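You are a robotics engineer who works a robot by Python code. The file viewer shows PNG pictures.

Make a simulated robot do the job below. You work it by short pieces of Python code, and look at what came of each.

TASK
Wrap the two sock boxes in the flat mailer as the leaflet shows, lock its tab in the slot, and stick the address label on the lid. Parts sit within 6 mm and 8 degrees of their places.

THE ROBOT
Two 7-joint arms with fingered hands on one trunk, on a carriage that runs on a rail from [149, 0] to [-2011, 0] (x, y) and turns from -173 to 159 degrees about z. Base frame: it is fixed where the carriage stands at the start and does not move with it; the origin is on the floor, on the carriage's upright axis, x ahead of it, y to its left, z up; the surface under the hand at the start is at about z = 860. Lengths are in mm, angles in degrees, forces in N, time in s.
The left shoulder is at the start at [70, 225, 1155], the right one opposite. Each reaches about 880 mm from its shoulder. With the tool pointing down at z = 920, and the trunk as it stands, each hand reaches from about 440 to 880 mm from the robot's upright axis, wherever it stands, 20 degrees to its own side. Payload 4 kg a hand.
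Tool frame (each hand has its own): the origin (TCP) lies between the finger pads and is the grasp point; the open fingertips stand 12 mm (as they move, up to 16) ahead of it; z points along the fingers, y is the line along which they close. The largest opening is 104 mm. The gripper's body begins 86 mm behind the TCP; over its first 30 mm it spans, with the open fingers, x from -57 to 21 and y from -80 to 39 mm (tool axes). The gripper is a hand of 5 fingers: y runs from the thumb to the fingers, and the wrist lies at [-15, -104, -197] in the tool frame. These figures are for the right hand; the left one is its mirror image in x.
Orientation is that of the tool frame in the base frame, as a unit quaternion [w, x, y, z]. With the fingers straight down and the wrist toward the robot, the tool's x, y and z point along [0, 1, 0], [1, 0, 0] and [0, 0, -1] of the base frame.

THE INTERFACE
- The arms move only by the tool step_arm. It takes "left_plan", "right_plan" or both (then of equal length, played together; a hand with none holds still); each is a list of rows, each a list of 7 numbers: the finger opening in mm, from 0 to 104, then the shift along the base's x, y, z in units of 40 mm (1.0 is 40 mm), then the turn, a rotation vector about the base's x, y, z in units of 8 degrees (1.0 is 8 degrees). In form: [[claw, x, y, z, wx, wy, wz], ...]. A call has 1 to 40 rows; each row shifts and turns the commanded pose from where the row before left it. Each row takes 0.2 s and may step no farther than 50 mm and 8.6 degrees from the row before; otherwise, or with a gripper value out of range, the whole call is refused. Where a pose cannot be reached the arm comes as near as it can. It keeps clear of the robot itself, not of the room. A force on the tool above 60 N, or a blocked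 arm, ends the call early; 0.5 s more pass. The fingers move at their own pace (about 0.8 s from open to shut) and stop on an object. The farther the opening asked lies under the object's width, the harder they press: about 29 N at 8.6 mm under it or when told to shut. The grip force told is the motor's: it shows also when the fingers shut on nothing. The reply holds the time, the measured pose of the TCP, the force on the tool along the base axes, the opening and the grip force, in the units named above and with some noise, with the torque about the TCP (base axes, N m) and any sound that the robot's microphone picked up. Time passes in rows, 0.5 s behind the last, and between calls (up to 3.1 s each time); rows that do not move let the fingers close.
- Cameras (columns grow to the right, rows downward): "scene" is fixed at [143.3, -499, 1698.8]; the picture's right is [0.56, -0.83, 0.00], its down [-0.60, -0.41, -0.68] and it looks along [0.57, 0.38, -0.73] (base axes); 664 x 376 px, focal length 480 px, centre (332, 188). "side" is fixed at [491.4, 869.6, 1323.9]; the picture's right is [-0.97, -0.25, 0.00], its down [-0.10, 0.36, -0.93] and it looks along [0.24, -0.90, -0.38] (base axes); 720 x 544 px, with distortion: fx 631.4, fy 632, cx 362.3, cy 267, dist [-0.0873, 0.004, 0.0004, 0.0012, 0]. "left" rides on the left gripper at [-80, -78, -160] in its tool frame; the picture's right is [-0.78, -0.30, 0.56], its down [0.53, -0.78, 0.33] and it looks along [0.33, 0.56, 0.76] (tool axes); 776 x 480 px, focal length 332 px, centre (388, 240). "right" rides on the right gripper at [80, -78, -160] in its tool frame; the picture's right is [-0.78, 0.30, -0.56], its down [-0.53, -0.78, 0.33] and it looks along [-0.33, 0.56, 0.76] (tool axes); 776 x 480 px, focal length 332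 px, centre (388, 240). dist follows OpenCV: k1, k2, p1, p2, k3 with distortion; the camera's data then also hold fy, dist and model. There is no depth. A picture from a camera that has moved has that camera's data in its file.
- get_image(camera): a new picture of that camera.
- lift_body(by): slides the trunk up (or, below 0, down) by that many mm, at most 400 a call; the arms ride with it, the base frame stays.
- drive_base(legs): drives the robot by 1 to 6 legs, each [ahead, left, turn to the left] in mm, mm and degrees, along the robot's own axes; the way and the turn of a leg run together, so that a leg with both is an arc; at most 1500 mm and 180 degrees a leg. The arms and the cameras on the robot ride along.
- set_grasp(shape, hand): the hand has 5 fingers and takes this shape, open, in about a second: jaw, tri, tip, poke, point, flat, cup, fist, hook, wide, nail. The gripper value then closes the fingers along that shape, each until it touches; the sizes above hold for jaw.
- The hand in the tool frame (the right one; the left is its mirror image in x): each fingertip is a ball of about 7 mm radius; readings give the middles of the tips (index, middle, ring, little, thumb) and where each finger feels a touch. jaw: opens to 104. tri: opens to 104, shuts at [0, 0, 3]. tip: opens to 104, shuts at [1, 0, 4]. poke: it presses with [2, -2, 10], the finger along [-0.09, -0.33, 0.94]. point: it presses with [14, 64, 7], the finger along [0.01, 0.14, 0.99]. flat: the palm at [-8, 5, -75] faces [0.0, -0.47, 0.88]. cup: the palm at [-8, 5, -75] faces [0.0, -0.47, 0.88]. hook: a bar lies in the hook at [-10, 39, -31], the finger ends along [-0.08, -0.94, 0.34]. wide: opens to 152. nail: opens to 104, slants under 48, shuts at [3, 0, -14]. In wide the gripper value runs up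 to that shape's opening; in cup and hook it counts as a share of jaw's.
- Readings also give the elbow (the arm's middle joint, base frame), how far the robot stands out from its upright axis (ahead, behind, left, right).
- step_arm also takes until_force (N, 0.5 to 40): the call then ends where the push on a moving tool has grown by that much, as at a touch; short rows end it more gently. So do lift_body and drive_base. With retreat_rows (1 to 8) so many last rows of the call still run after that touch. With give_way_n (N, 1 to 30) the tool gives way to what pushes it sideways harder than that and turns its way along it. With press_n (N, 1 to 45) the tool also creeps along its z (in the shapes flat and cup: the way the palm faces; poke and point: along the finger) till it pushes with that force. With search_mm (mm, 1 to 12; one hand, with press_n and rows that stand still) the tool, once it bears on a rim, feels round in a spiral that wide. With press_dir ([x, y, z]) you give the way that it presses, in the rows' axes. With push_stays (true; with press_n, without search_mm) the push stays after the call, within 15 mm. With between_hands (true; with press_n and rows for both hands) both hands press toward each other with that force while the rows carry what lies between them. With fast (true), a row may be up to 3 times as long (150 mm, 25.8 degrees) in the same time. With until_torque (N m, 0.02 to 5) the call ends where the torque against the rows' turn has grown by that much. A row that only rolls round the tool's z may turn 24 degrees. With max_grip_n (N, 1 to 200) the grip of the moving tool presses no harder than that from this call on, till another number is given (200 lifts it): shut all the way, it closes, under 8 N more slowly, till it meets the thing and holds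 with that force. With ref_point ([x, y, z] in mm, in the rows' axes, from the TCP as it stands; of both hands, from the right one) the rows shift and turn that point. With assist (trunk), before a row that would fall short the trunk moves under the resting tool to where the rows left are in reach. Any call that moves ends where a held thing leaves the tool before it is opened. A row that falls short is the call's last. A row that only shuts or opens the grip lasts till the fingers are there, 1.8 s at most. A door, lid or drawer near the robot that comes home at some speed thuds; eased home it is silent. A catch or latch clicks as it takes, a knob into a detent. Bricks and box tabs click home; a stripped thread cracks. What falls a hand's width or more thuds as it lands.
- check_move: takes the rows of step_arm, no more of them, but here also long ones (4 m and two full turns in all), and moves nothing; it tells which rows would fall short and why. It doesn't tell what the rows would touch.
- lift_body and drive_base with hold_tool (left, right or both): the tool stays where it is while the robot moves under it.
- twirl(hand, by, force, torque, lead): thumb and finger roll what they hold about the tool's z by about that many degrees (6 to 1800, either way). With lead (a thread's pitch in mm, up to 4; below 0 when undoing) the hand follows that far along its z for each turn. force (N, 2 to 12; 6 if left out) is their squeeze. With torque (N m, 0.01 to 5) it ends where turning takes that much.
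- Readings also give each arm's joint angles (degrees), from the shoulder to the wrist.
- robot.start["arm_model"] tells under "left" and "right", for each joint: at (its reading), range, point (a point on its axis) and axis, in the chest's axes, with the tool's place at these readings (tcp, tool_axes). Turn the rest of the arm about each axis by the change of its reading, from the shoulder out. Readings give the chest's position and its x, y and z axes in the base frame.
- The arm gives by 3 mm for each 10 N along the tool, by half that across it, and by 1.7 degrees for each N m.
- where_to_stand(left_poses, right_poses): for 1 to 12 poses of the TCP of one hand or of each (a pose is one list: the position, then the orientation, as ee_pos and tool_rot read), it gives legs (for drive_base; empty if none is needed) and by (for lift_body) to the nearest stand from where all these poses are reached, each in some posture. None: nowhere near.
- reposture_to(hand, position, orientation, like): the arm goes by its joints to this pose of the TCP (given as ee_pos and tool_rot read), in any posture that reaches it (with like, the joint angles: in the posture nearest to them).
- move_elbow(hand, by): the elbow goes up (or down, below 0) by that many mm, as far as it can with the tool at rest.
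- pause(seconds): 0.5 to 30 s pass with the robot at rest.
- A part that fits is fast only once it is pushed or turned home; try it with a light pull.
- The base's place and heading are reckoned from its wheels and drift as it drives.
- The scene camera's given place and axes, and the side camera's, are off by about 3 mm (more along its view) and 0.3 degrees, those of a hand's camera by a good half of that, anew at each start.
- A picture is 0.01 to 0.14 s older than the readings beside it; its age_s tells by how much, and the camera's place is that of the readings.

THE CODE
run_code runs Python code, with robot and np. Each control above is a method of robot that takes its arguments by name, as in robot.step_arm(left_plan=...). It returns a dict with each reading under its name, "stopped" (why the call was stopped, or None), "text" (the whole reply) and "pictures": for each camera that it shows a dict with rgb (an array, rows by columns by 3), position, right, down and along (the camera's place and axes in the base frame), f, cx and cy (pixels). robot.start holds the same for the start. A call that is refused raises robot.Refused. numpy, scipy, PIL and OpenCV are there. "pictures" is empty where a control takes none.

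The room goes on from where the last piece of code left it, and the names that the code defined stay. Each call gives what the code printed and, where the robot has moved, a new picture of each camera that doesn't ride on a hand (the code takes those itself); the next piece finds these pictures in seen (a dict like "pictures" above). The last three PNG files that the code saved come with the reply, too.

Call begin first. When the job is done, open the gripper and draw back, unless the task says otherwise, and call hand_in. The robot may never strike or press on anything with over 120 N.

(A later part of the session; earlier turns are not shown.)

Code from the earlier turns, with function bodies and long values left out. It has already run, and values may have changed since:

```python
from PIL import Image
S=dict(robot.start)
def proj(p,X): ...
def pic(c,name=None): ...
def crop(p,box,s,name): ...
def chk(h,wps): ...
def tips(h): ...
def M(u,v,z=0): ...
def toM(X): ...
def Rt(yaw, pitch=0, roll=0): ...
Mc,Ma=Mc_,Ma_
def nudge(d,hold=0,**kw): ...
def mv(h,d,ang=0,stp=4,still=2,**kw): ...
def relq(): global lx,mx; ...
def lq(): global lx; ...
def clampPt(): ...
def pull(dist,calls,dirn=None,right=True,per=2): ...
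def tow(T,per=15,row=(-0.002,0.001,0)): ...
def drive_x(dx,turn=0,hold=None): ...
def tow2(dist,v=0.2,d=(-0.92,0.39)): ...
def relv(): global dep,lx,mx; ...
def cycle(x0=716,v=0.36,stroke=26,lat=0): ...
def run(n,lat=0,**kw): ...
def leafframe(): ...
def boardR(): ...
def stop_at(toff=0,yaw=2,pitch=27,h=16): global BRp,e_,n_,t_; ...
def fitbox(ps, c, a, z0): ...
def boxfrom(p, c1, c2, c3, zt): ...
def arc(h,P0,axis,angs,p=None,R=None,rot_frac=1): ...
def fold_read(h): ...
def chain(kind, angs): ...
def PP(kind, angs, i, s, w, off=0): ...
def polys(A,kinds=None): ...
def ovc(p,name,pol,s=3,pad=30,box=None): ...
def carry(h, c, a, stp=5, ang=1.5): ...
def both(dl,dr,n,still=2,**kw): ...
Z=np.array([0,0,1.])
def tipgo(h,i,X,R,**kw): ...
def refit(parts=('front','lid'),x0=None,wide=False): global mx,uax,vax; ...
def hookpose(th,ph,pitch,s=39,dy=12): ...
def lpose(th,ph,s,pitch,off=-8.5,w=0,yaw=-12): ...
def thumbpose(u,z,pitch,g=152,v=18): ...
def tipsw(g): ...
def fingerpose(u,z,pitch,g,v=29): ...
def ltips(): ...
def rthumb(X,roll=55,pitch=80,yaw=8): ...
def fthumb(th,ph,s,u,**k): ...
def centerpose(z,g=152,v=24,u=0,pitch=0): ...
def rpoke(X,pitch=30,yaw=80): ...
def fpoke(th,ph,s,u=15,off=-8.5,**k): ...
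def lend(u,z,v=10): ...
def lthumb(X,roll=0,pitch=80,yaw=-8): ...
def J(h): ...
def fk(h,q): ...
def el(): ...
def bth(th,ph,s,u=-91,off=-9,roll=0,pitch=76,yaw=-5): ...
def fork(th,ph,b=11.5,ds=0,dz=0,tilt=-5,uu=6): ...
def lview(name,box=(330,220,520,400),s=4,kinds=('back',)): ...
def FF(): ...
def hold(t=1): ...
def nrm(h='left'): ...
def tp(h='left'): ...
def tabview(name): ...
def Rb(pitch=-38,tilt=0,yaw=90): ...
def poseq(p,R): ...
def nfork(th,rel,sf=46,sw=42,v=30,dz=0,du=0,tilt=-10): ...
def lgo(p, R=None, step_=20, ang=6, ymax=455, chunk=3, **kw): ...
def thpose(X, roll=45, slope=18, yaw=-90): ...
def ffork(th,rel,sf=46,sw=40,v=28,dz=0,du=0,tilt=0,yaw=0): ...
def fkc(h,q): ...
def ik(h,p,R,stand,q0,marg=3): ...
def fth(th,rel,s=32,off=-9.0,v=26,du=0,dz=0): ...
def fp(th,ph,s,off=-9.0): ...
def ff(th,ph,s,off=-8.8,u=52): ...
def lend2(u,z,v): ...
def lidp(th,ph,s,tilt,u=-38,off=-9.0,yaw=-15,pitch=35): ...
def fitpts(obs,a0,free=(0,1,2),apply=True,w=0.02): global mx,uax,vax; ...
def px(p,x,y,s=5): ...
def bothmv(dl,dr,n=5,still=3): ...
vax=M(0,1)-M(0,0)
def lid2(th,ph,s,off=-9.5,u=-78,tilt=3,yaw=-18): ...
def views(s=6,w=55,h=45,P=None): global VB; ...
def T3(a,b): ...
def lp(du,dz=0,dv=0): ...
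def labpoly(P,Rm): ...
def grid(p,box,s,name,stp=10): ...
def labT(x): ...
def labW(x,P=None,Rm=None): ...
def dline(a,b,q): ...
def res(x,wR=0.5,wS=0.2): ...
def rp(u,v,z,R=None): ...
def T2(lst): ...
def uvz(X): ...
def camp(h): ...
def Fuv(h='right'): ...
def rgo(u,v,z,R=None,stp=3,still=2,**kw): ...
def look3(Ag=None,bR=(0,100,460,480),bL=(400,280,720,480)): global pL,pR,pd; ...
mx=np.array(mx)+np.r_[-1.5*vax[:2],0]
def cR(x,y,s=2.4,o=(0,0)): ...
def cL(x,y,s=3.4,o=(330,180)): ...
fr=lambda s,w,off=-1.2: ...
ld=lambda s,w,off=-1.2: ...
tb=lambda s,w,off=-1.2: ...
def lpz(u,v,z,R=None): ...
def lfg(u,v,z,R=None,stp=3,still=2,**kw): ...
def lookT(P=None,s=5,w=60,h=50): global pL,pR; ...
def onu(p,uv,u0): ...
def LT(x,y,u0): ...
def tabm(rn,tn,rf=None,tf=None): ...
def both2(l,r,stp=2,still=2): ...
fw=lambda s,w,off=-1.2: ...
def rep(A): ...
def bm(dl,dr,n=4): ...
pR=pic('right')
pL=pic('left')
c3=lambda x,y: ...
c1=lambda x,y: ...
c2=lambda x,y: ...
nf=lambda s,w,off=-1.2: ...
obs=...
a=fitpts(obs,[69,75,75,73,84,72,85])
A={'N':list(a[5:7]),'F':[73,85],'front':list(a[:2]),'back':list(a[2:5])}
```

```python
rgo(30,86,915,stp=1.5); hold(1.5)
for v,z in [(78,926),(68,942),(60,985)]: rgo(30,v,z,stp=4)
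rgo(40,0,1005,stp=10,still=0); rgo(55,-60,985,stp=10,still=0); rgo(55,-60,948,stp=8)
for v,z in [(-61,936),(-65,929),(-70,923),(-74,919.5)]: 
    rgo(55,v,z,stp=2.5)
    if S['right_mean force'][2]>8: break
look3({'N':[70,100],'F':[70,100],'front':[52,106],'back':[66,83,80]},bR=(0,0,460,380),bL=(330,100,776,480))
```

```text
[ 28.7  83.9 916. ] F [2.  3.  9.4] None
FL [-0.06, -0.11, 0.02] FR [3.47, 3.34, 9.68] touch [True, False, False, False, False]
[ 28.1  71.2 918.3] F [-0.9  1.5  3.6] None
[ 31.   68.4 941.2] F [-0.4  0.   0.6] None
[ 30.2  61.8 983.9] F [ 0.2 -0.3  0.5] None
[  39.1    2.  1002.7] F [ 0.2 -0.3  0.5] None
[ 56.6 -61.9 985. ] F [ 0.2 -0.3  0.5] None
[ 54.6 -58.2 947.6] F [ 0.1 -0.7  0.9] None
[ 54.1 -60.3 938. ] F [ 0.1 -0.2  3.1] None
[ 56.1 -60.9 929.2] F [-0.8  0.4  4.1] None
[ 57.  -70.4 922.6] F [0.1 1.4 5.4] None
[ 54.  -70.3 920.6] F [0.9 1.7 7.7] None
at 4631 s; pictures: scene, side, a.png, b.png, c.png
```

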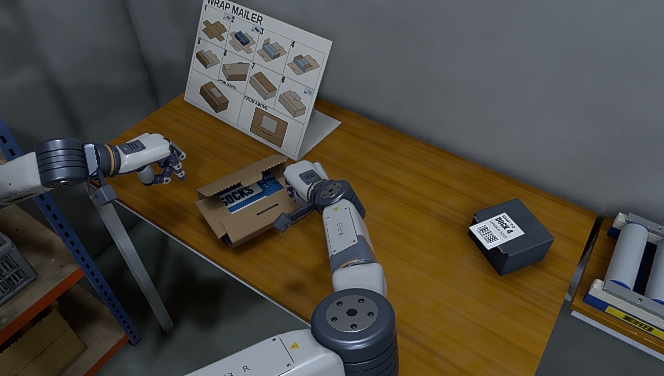

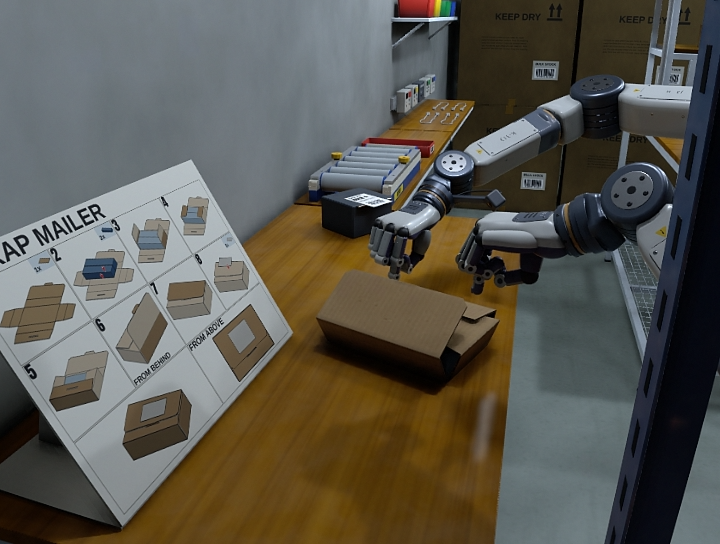

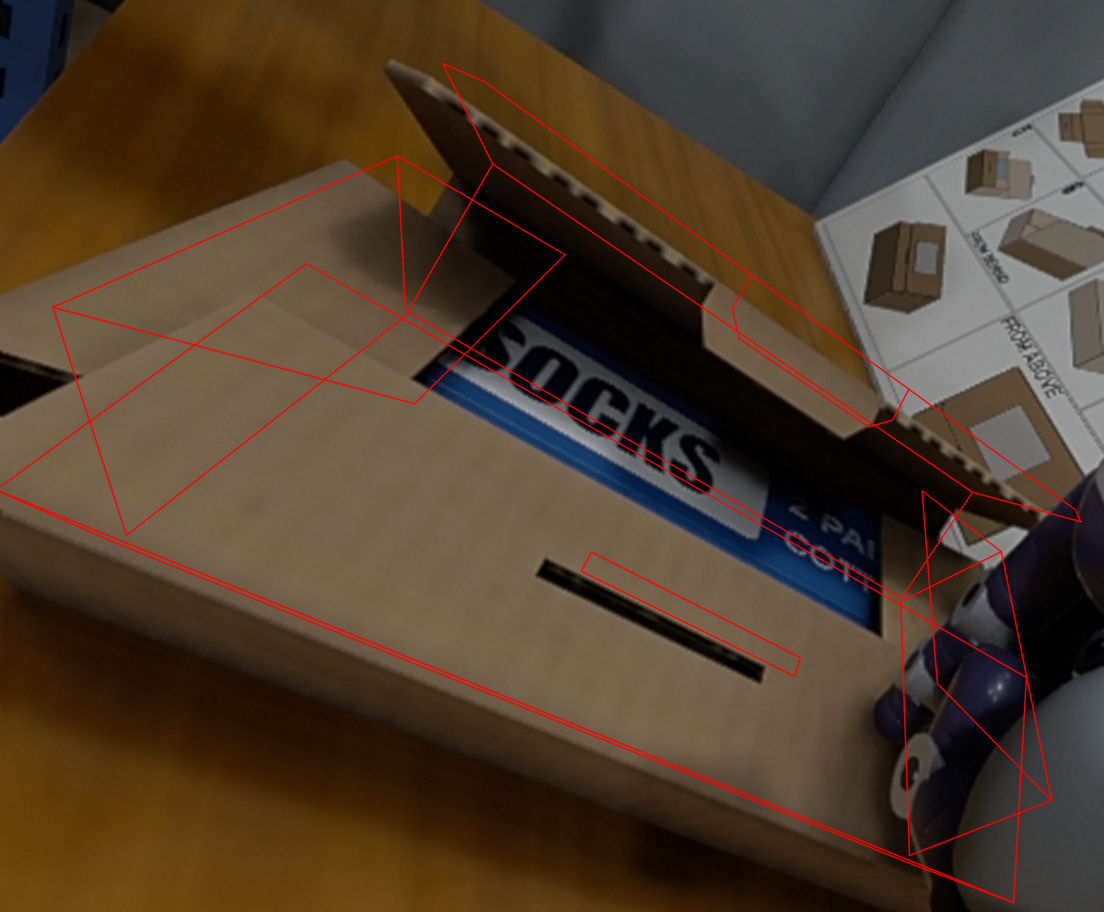

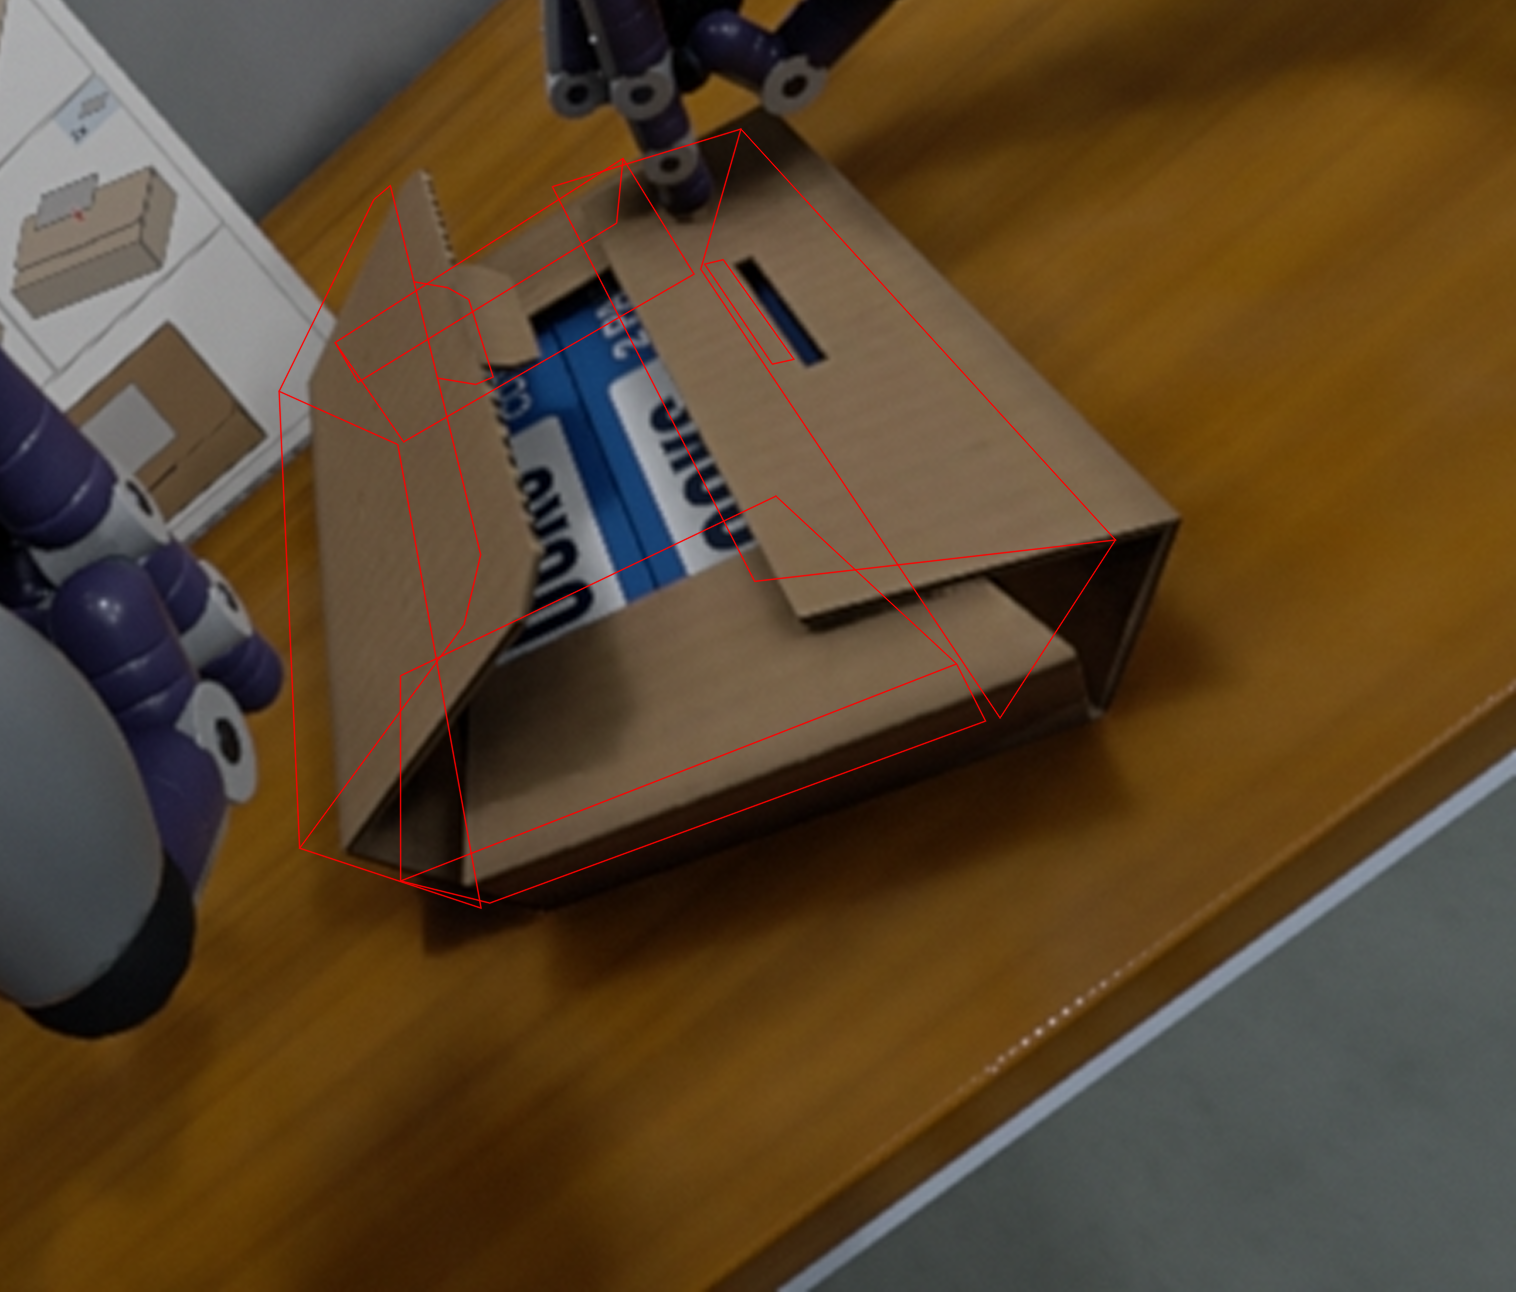

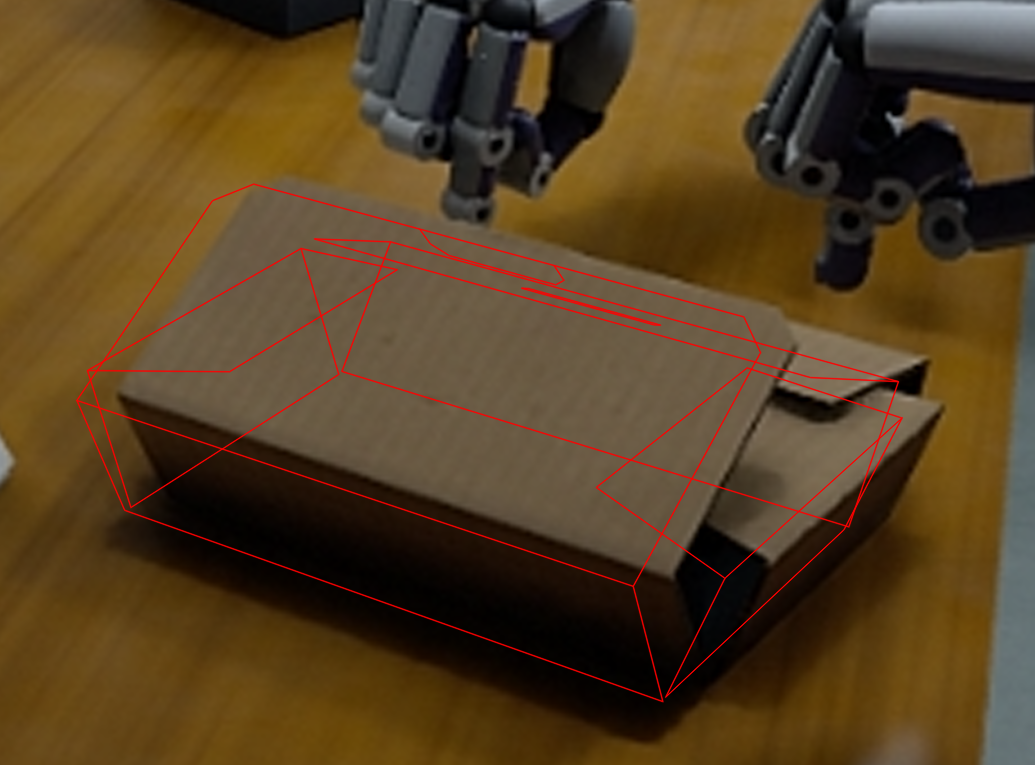

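```python
c1=lambda x,y:cR(x,y,2.4,(0,0)); c2=lambda x,y:cL(x,y,3.4,(330,100))
obs=[(pR,fr(62,-95.5),c1(245,292)),(pR,fr(34.5,-26),c1(546,559)),(pR,fr(29.5,-26),c1(535,576)),(pR,fr(34.5,26),c1(764,667)),(pR,fr(29.5,26),c1(761,684)),(pR,ld(96,-25),c1(714,284)),(pR,ld(96,25),c1(884,406)),(pR,tb(15.5,-20),c1(703,345)),(pR,tb(15.5,20),c1(843,437)),(pR,ld(85.5,-101.5),c1(391,60)),(pR,nf(0,61),c1(344,160)),(pR,nf(50.5,49),c1(516,275)),
(pL,fr(62,-95.5),c2(803,618)),(pL,fr(0,-101.5),c2(1181,517)),(pL,fr(0,101.5),c2(773,110)),(pL,fr(34.5,26),c2(735,262)),(pL,fr(29.5,26),c2(752,257)),(pL,fr(34.5,-26),c2(808,367)),(pL,fr(29.5,-26),c2(828,357)),(pL,ld(96,25),c2(452,264)),(pL,ld(96,-25),c2(482,365)),(pL,tb(15.5,-20),c2(538,357)),(pL,ld(96,91),c2(421,171)),(pL,ld(0,101.5),c2(308,382)),(pL,ld(0,-101.5),c2(342,851)),(pL,nf(0,-61),c2(1073,652)),(pL,nf(0,61),c2(464,886))]
a=fitpts(obs,[60,108,62,84,80,70,105]); print(mx); A={'N':list(a[5:7]),'F':list(a[5:7]),'front':list(a[:2]),'back':list(a[2:5])}; rep(A); print(uvz(tips('right')[0]))
ovc(pL,'b',polys(A),s=2.6,box=(330,100,776,480))
```

```text
fit [ 64.2 109.2  59.4  89.5  71.5  69.2 108.1 -11.9 -14.5  -0.5] res [ 0.3 -2.1  0.5  0.6  1.1  0.6  2.1  1.5  1.7  1.5  2.3 -1.5  1.7 -2.3  1.6  1.   2.1  1.9 -1.1 -1.8  0.  -4.5  1.   0.5 -0.4  1.1 -1.1  1.8 -1.2 -2.2  0.9
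  1.6  1.4  0.6  0.8  1.4  1.3  1.6  1.1  2.9  0.7  2.3  3.3  1.3  1.9  1.2  0.2  1.1 -0.4  1.5  0.9  0.5  0.5 -1.8  0.1  0.  -0.1  0.1 -0.2 -0.   0.1]
[638.   42.8 -20.7]
root [ -0.    9.3 959.7] tip [ -0.   -2.5 949.7] slot [  0.  -54.3 914.1] flap edge [  0.  -24.5 917.5]
[ 60.7 -52.  920.6]
at 4631 s; pictures: b.png
```

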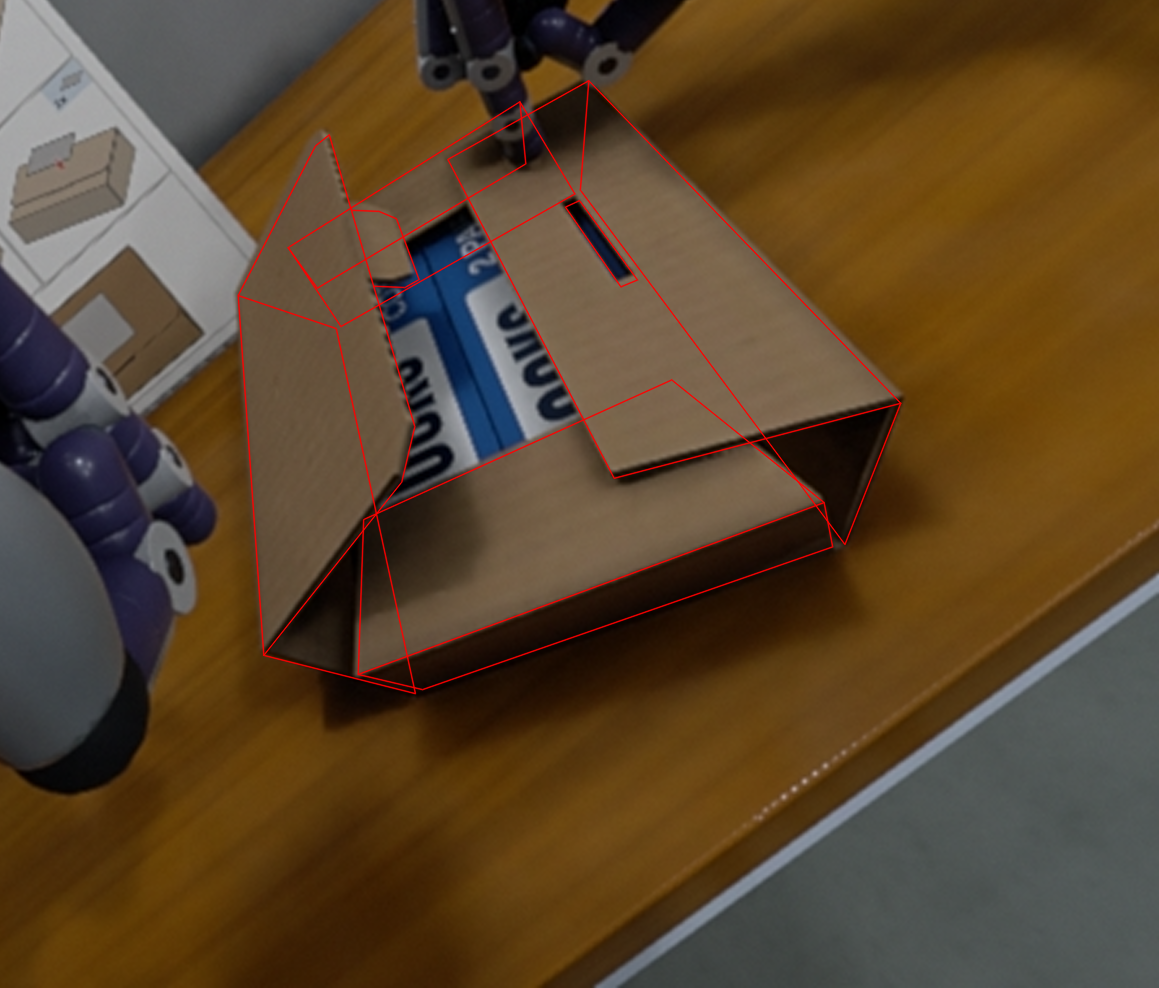

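```python
RR=Rt(Ma+86,30)
rgo(60,-58,934,stp=3); rgo(55,-70,934,stp=3); rgo(55,-69,924,stp=2)
for v,z in [(-63,923.5),(-57,923.5),(-51,924),(-46,924)]:
    rgo(55,v,z,stp=2)
    if S['right_mean force'][2]>10: break
look3({'N':[74,98],'F':[74,98],'front':[88,84],'back':[60,89,78]},bR=(0,0,460,380),bL=(330,100,776,480))
```

```text
[ 59.7 -63.9 929.8] F [ 0.2 -0.9  2. ] None
[ 53.4 -68.1 932.7] F [ 0.1 -0.4  0.1] None
[ 55.4 -68.4 926.4] F [-1.6 -1.4  5.1] None
[ 56.8 -60.7 922.6] F [-1.  -1.6  5.5] None
[ 54.6 -52.7 922.5] F [ 0.5 -1.3  5. ] None
[ 54.9 -52.5 921.4] F [ 0.9 -1.1  3.1] None
[ 53.5 -48.8 923.5] F [ 0.2 -1.5  2.5] None
at 4643 s; pictures: scene, side, a.png, b.png, c.png
```

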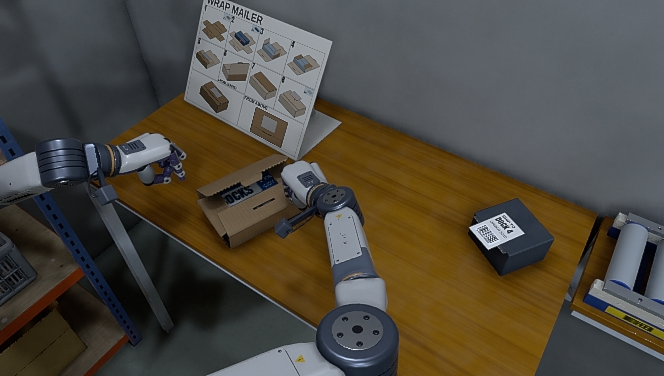

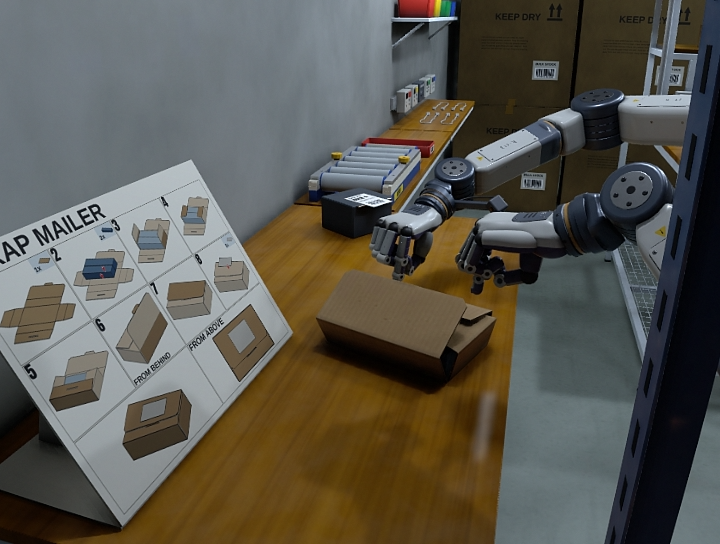

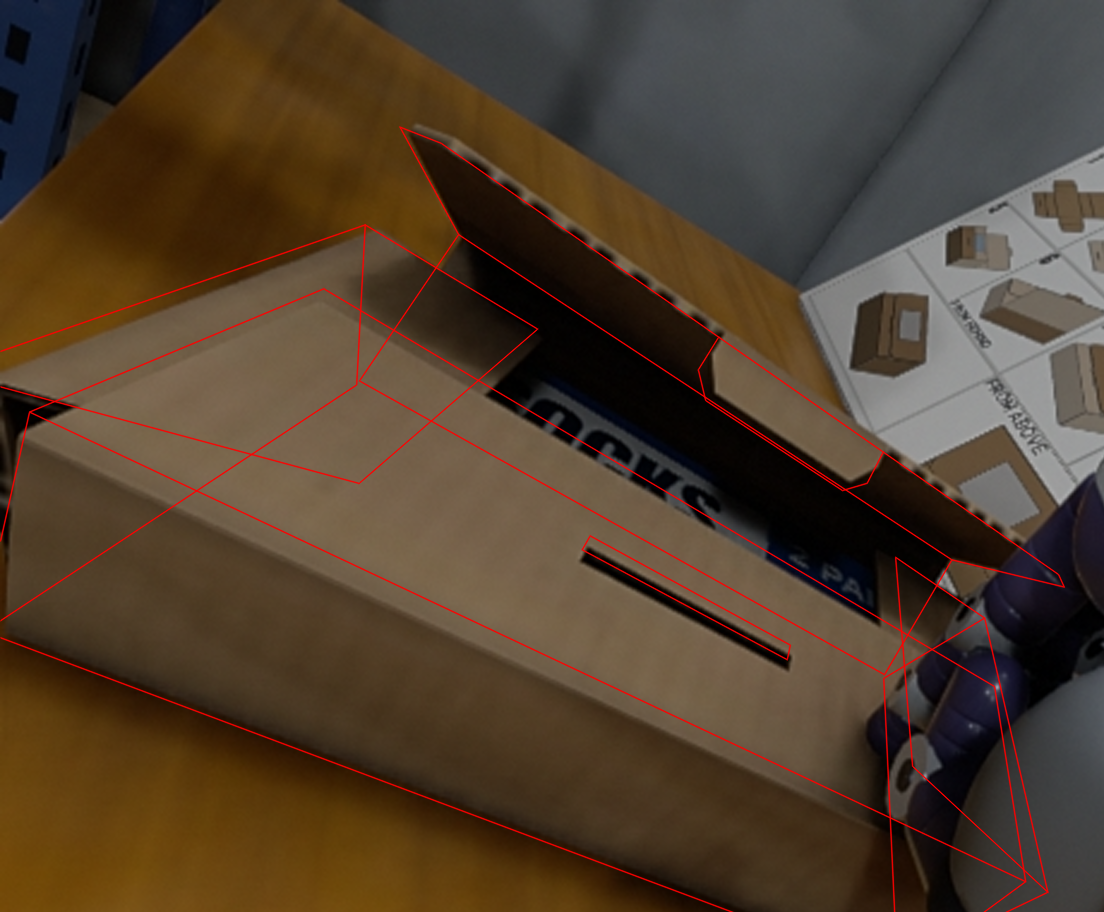

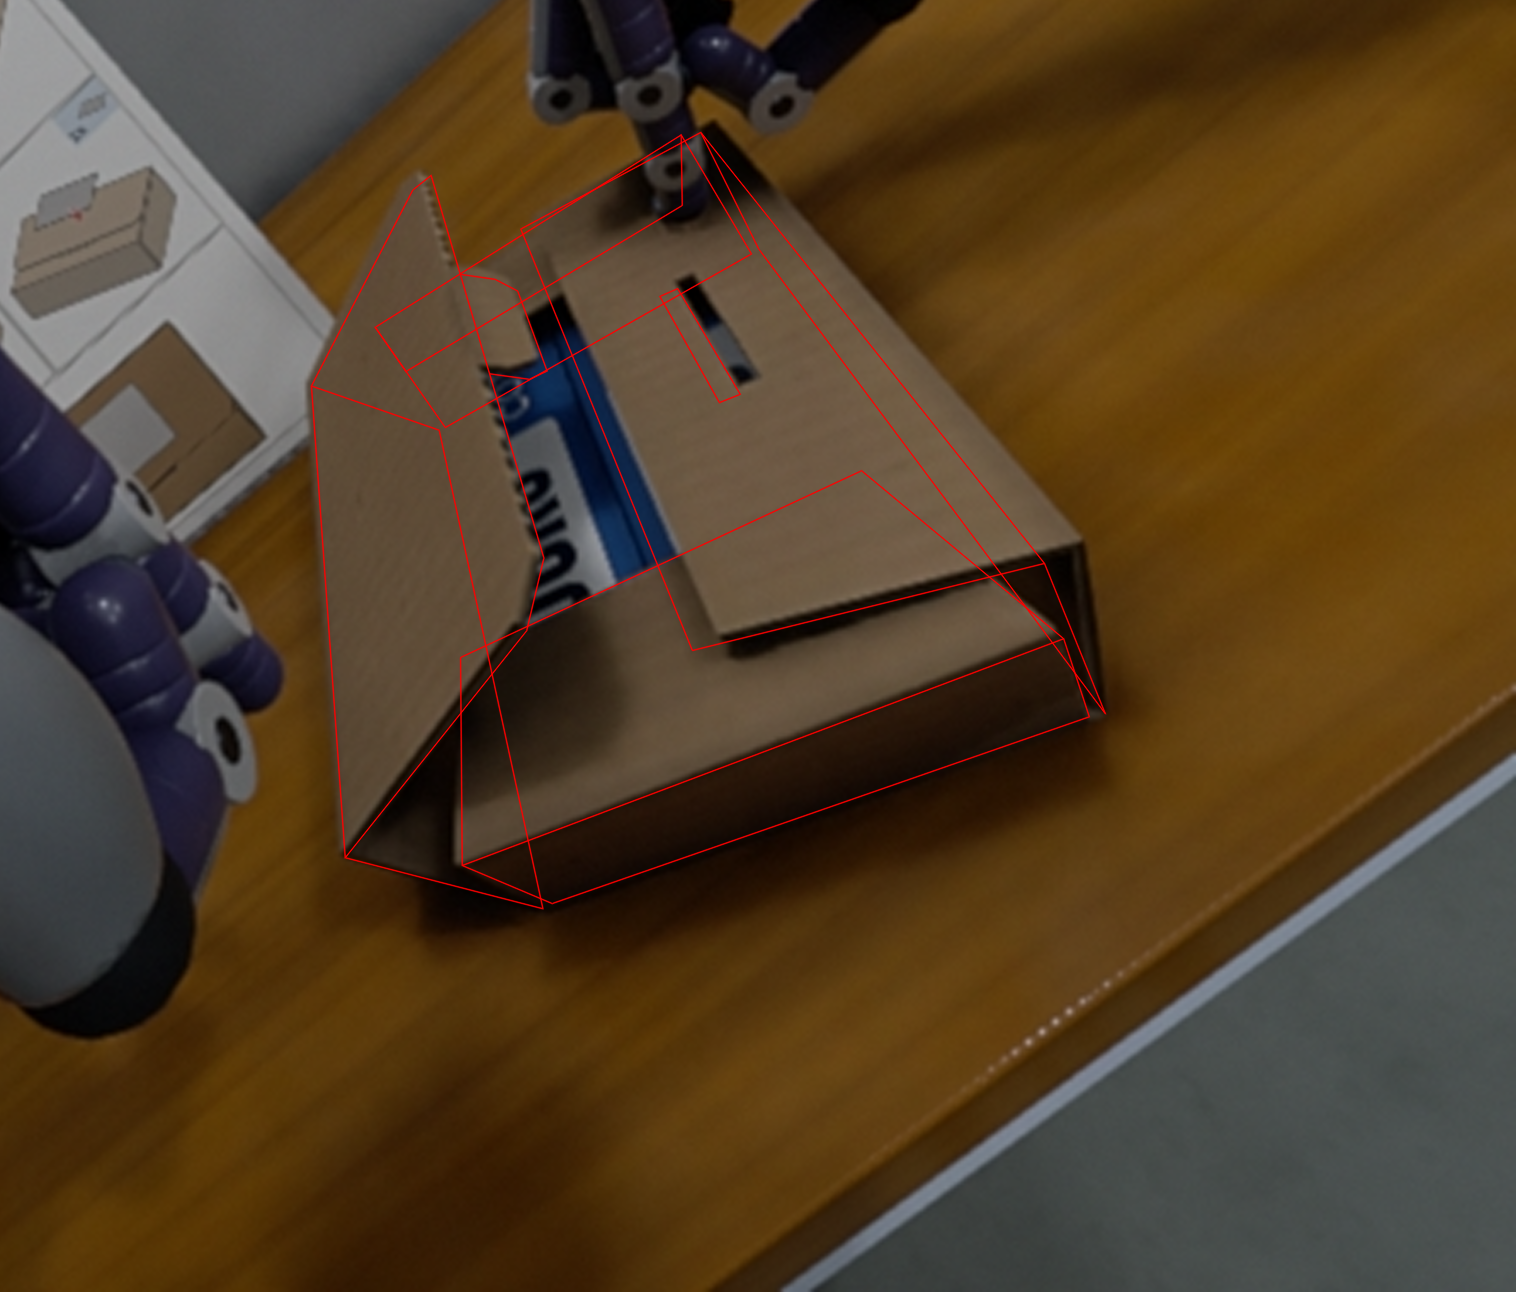

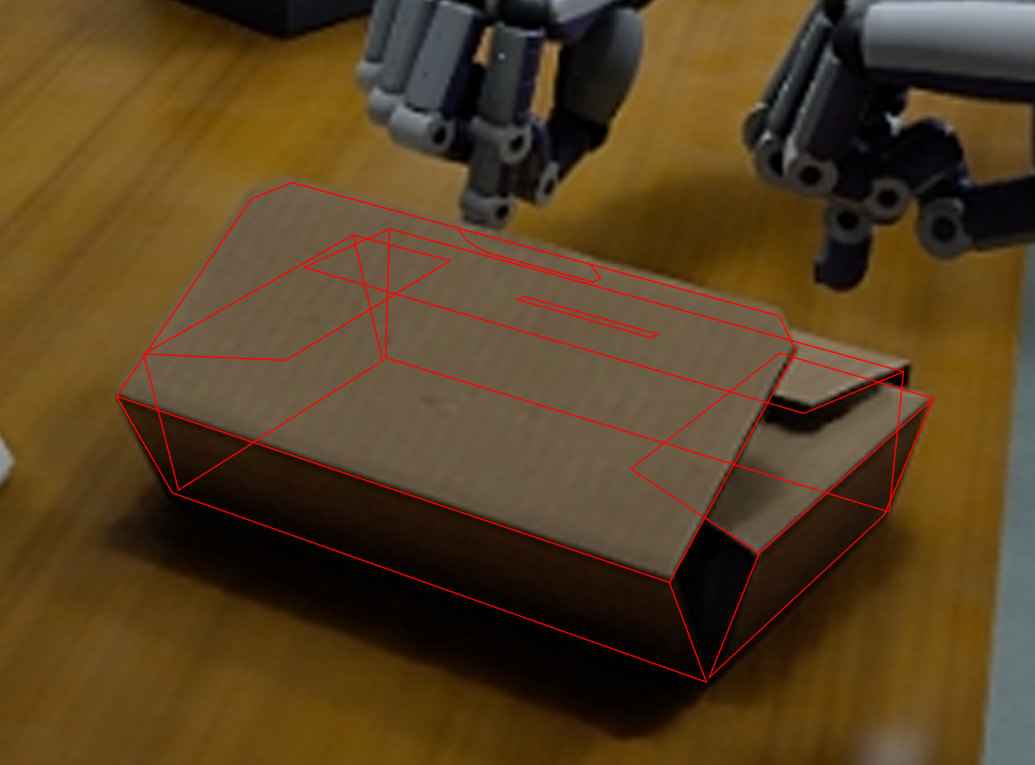

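```python
r=mv('right',-1.5*Z,stp=1,still=2); r=mv('right',4.5*vax,stp=1,still=2); print(uvz(tips('right')[0]),Fuv())
RL=Rt(Ma+0,22)
lgo([lpz(-110,70,1005),lpz(-20,112,975)],step_=15)
lfg(0,110,940,stp=8,still=0); lfg(0,108,906,stp=6); lfg(0,98,906,stp=2); lfg(0,90,907,stp=2)
print(Fuv(),uvz(tips('right')[0]))
look3({'N':[74,100],'F':[74,100],'front':[88,86],'back':[70,87,78]},bR=(0,0,460,380),bL=(330,0,776,330))
```

```text
[674.9 -21.8 924.7] [-0.67, -1.72, 3.06] [0.05, 0.0, 0.01]
[675.8 -17.4 925. ] [0.58, -0.6, 4.01] [0.0, -0.02, -0.02]
[ 53.9 -42.5 922. ] [ 0.8 -0.4  4. ]
elbows [257.2, 410.4, 1027.8] [368.3, -379.1, 1139.0] JL [59.5, 26.2, -53.1, 87.3, 41.3, -52.5, 21.1] JR [82.4, 41.4, -101.4, 73.0, -18.6, 23.2, 99.5]
L [  0.1 112.3 938.6] F [-0.1 -0.1  0.1] None [259.3, 392.2, 1017.7]
L [ -0.1 109.2 904. ] F [-0.1 -0.2  0.3] None [253.0, 387.2, 1003.1]
L [  1.2  98.4 905.9] F [-0.2  0.3  0.5] None [253.5, 383.6, 1000.7]
L [  0.  89. 906.] F [0.2 1.4 1.1] None [251.3, 377.2, 998.6]
[0.8 0.2 4.1] [ 54.7 -41.8 921.8]
at 4657 s; pictures: scene, side, a.png, b.png, c.png
```

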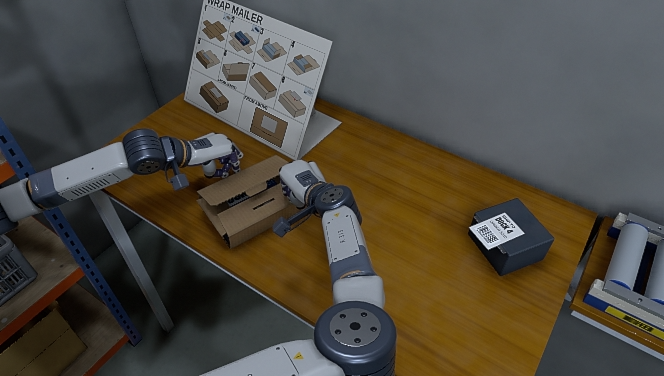

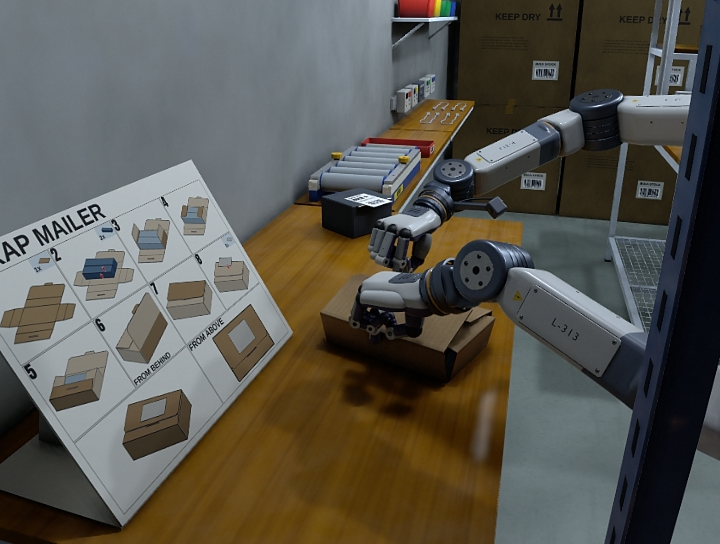

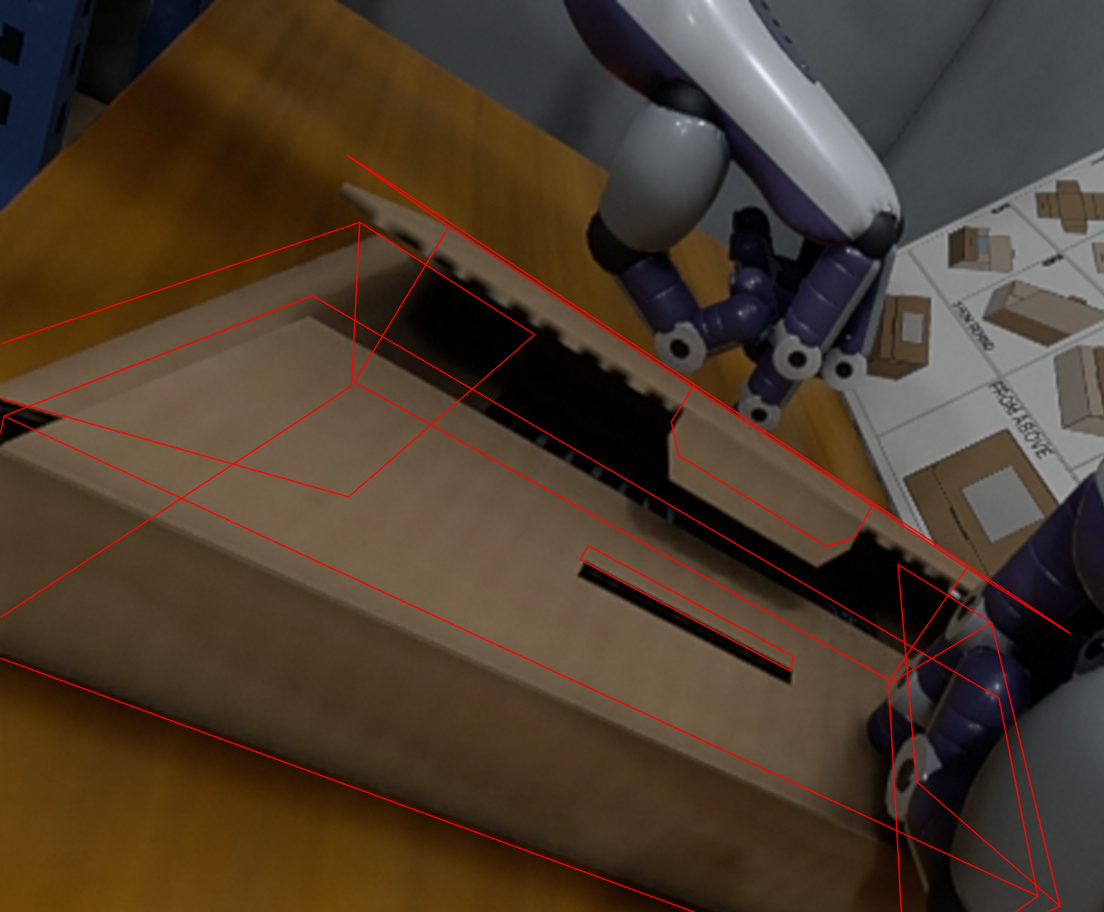

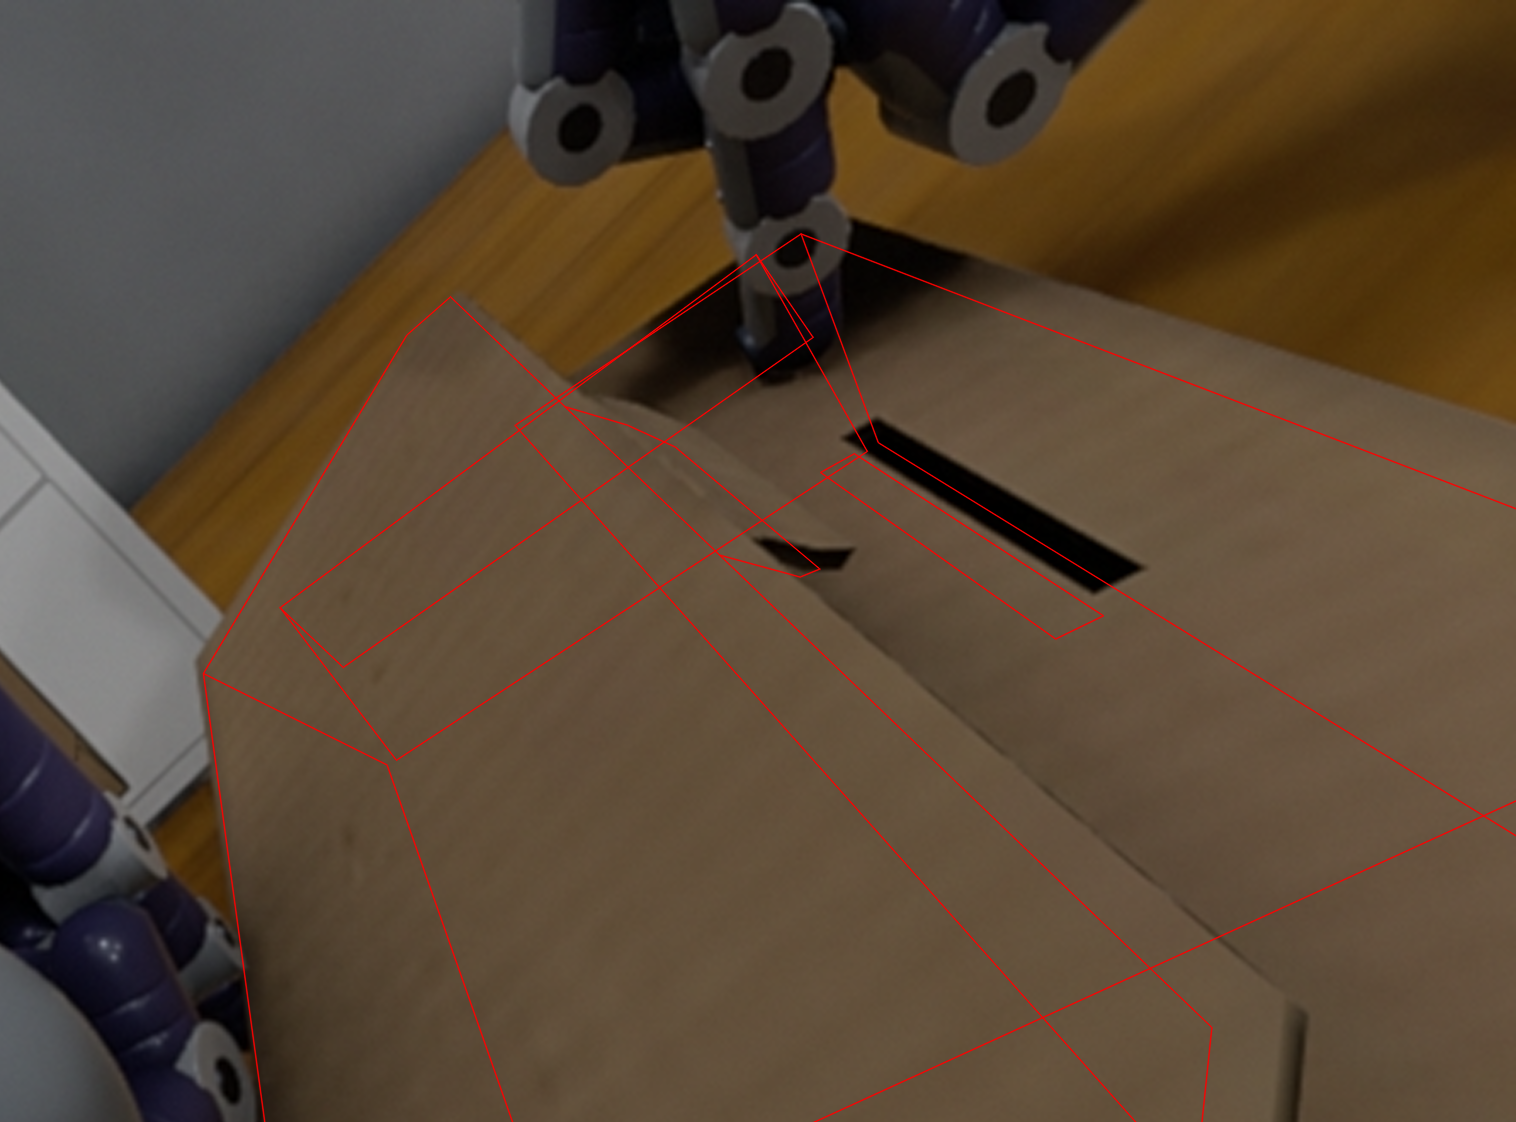

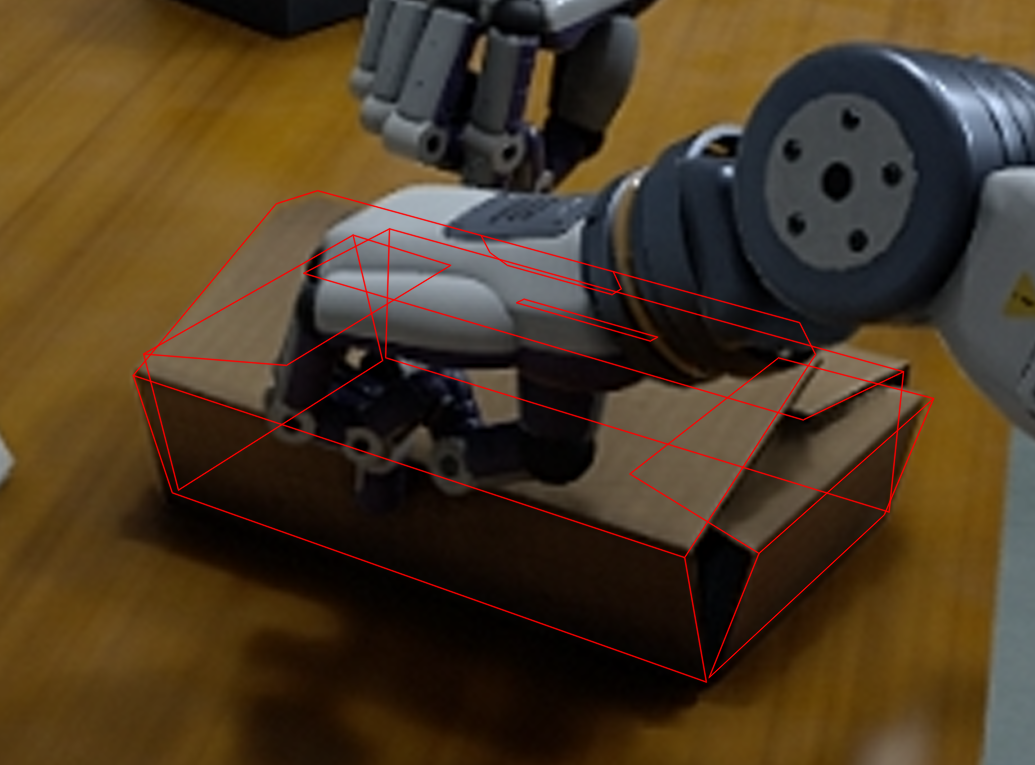

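```python
ims=[]
for v in (83,78,75):
    lfg(0,v,908,stp=1.5); print('    R',Fuv()); pR,pL,im=views(s=4,w=75,h=45,P=M(0,-30,925)); ims.append(im)
Image.fromarray(np.vstack(ims)).save('a.png'); pd=pic('side'); crop(pd,(290,230,520,400),4.5,'c')
```

```text
L [  0.4  84.3 907.1] F [ 0.8  1.3 -0.4] None [252.5, 377.0, 995.1]
    R [-0.4 -1.4  3.3]
L [  0.1  79.6 908.7] F [-0.2  1.9  0.1] None [254.2, 374.9, 997.0]
    R [0.7 0.3 3.8]
L [  1.4  75.5 908.6] F [-0.3  1.9  0.9] None [254.9, 371.5, 995.2]
    R [0.2 0.3 3.5]
at 4662 s; pictures: scene, side, a.png, c.png
```

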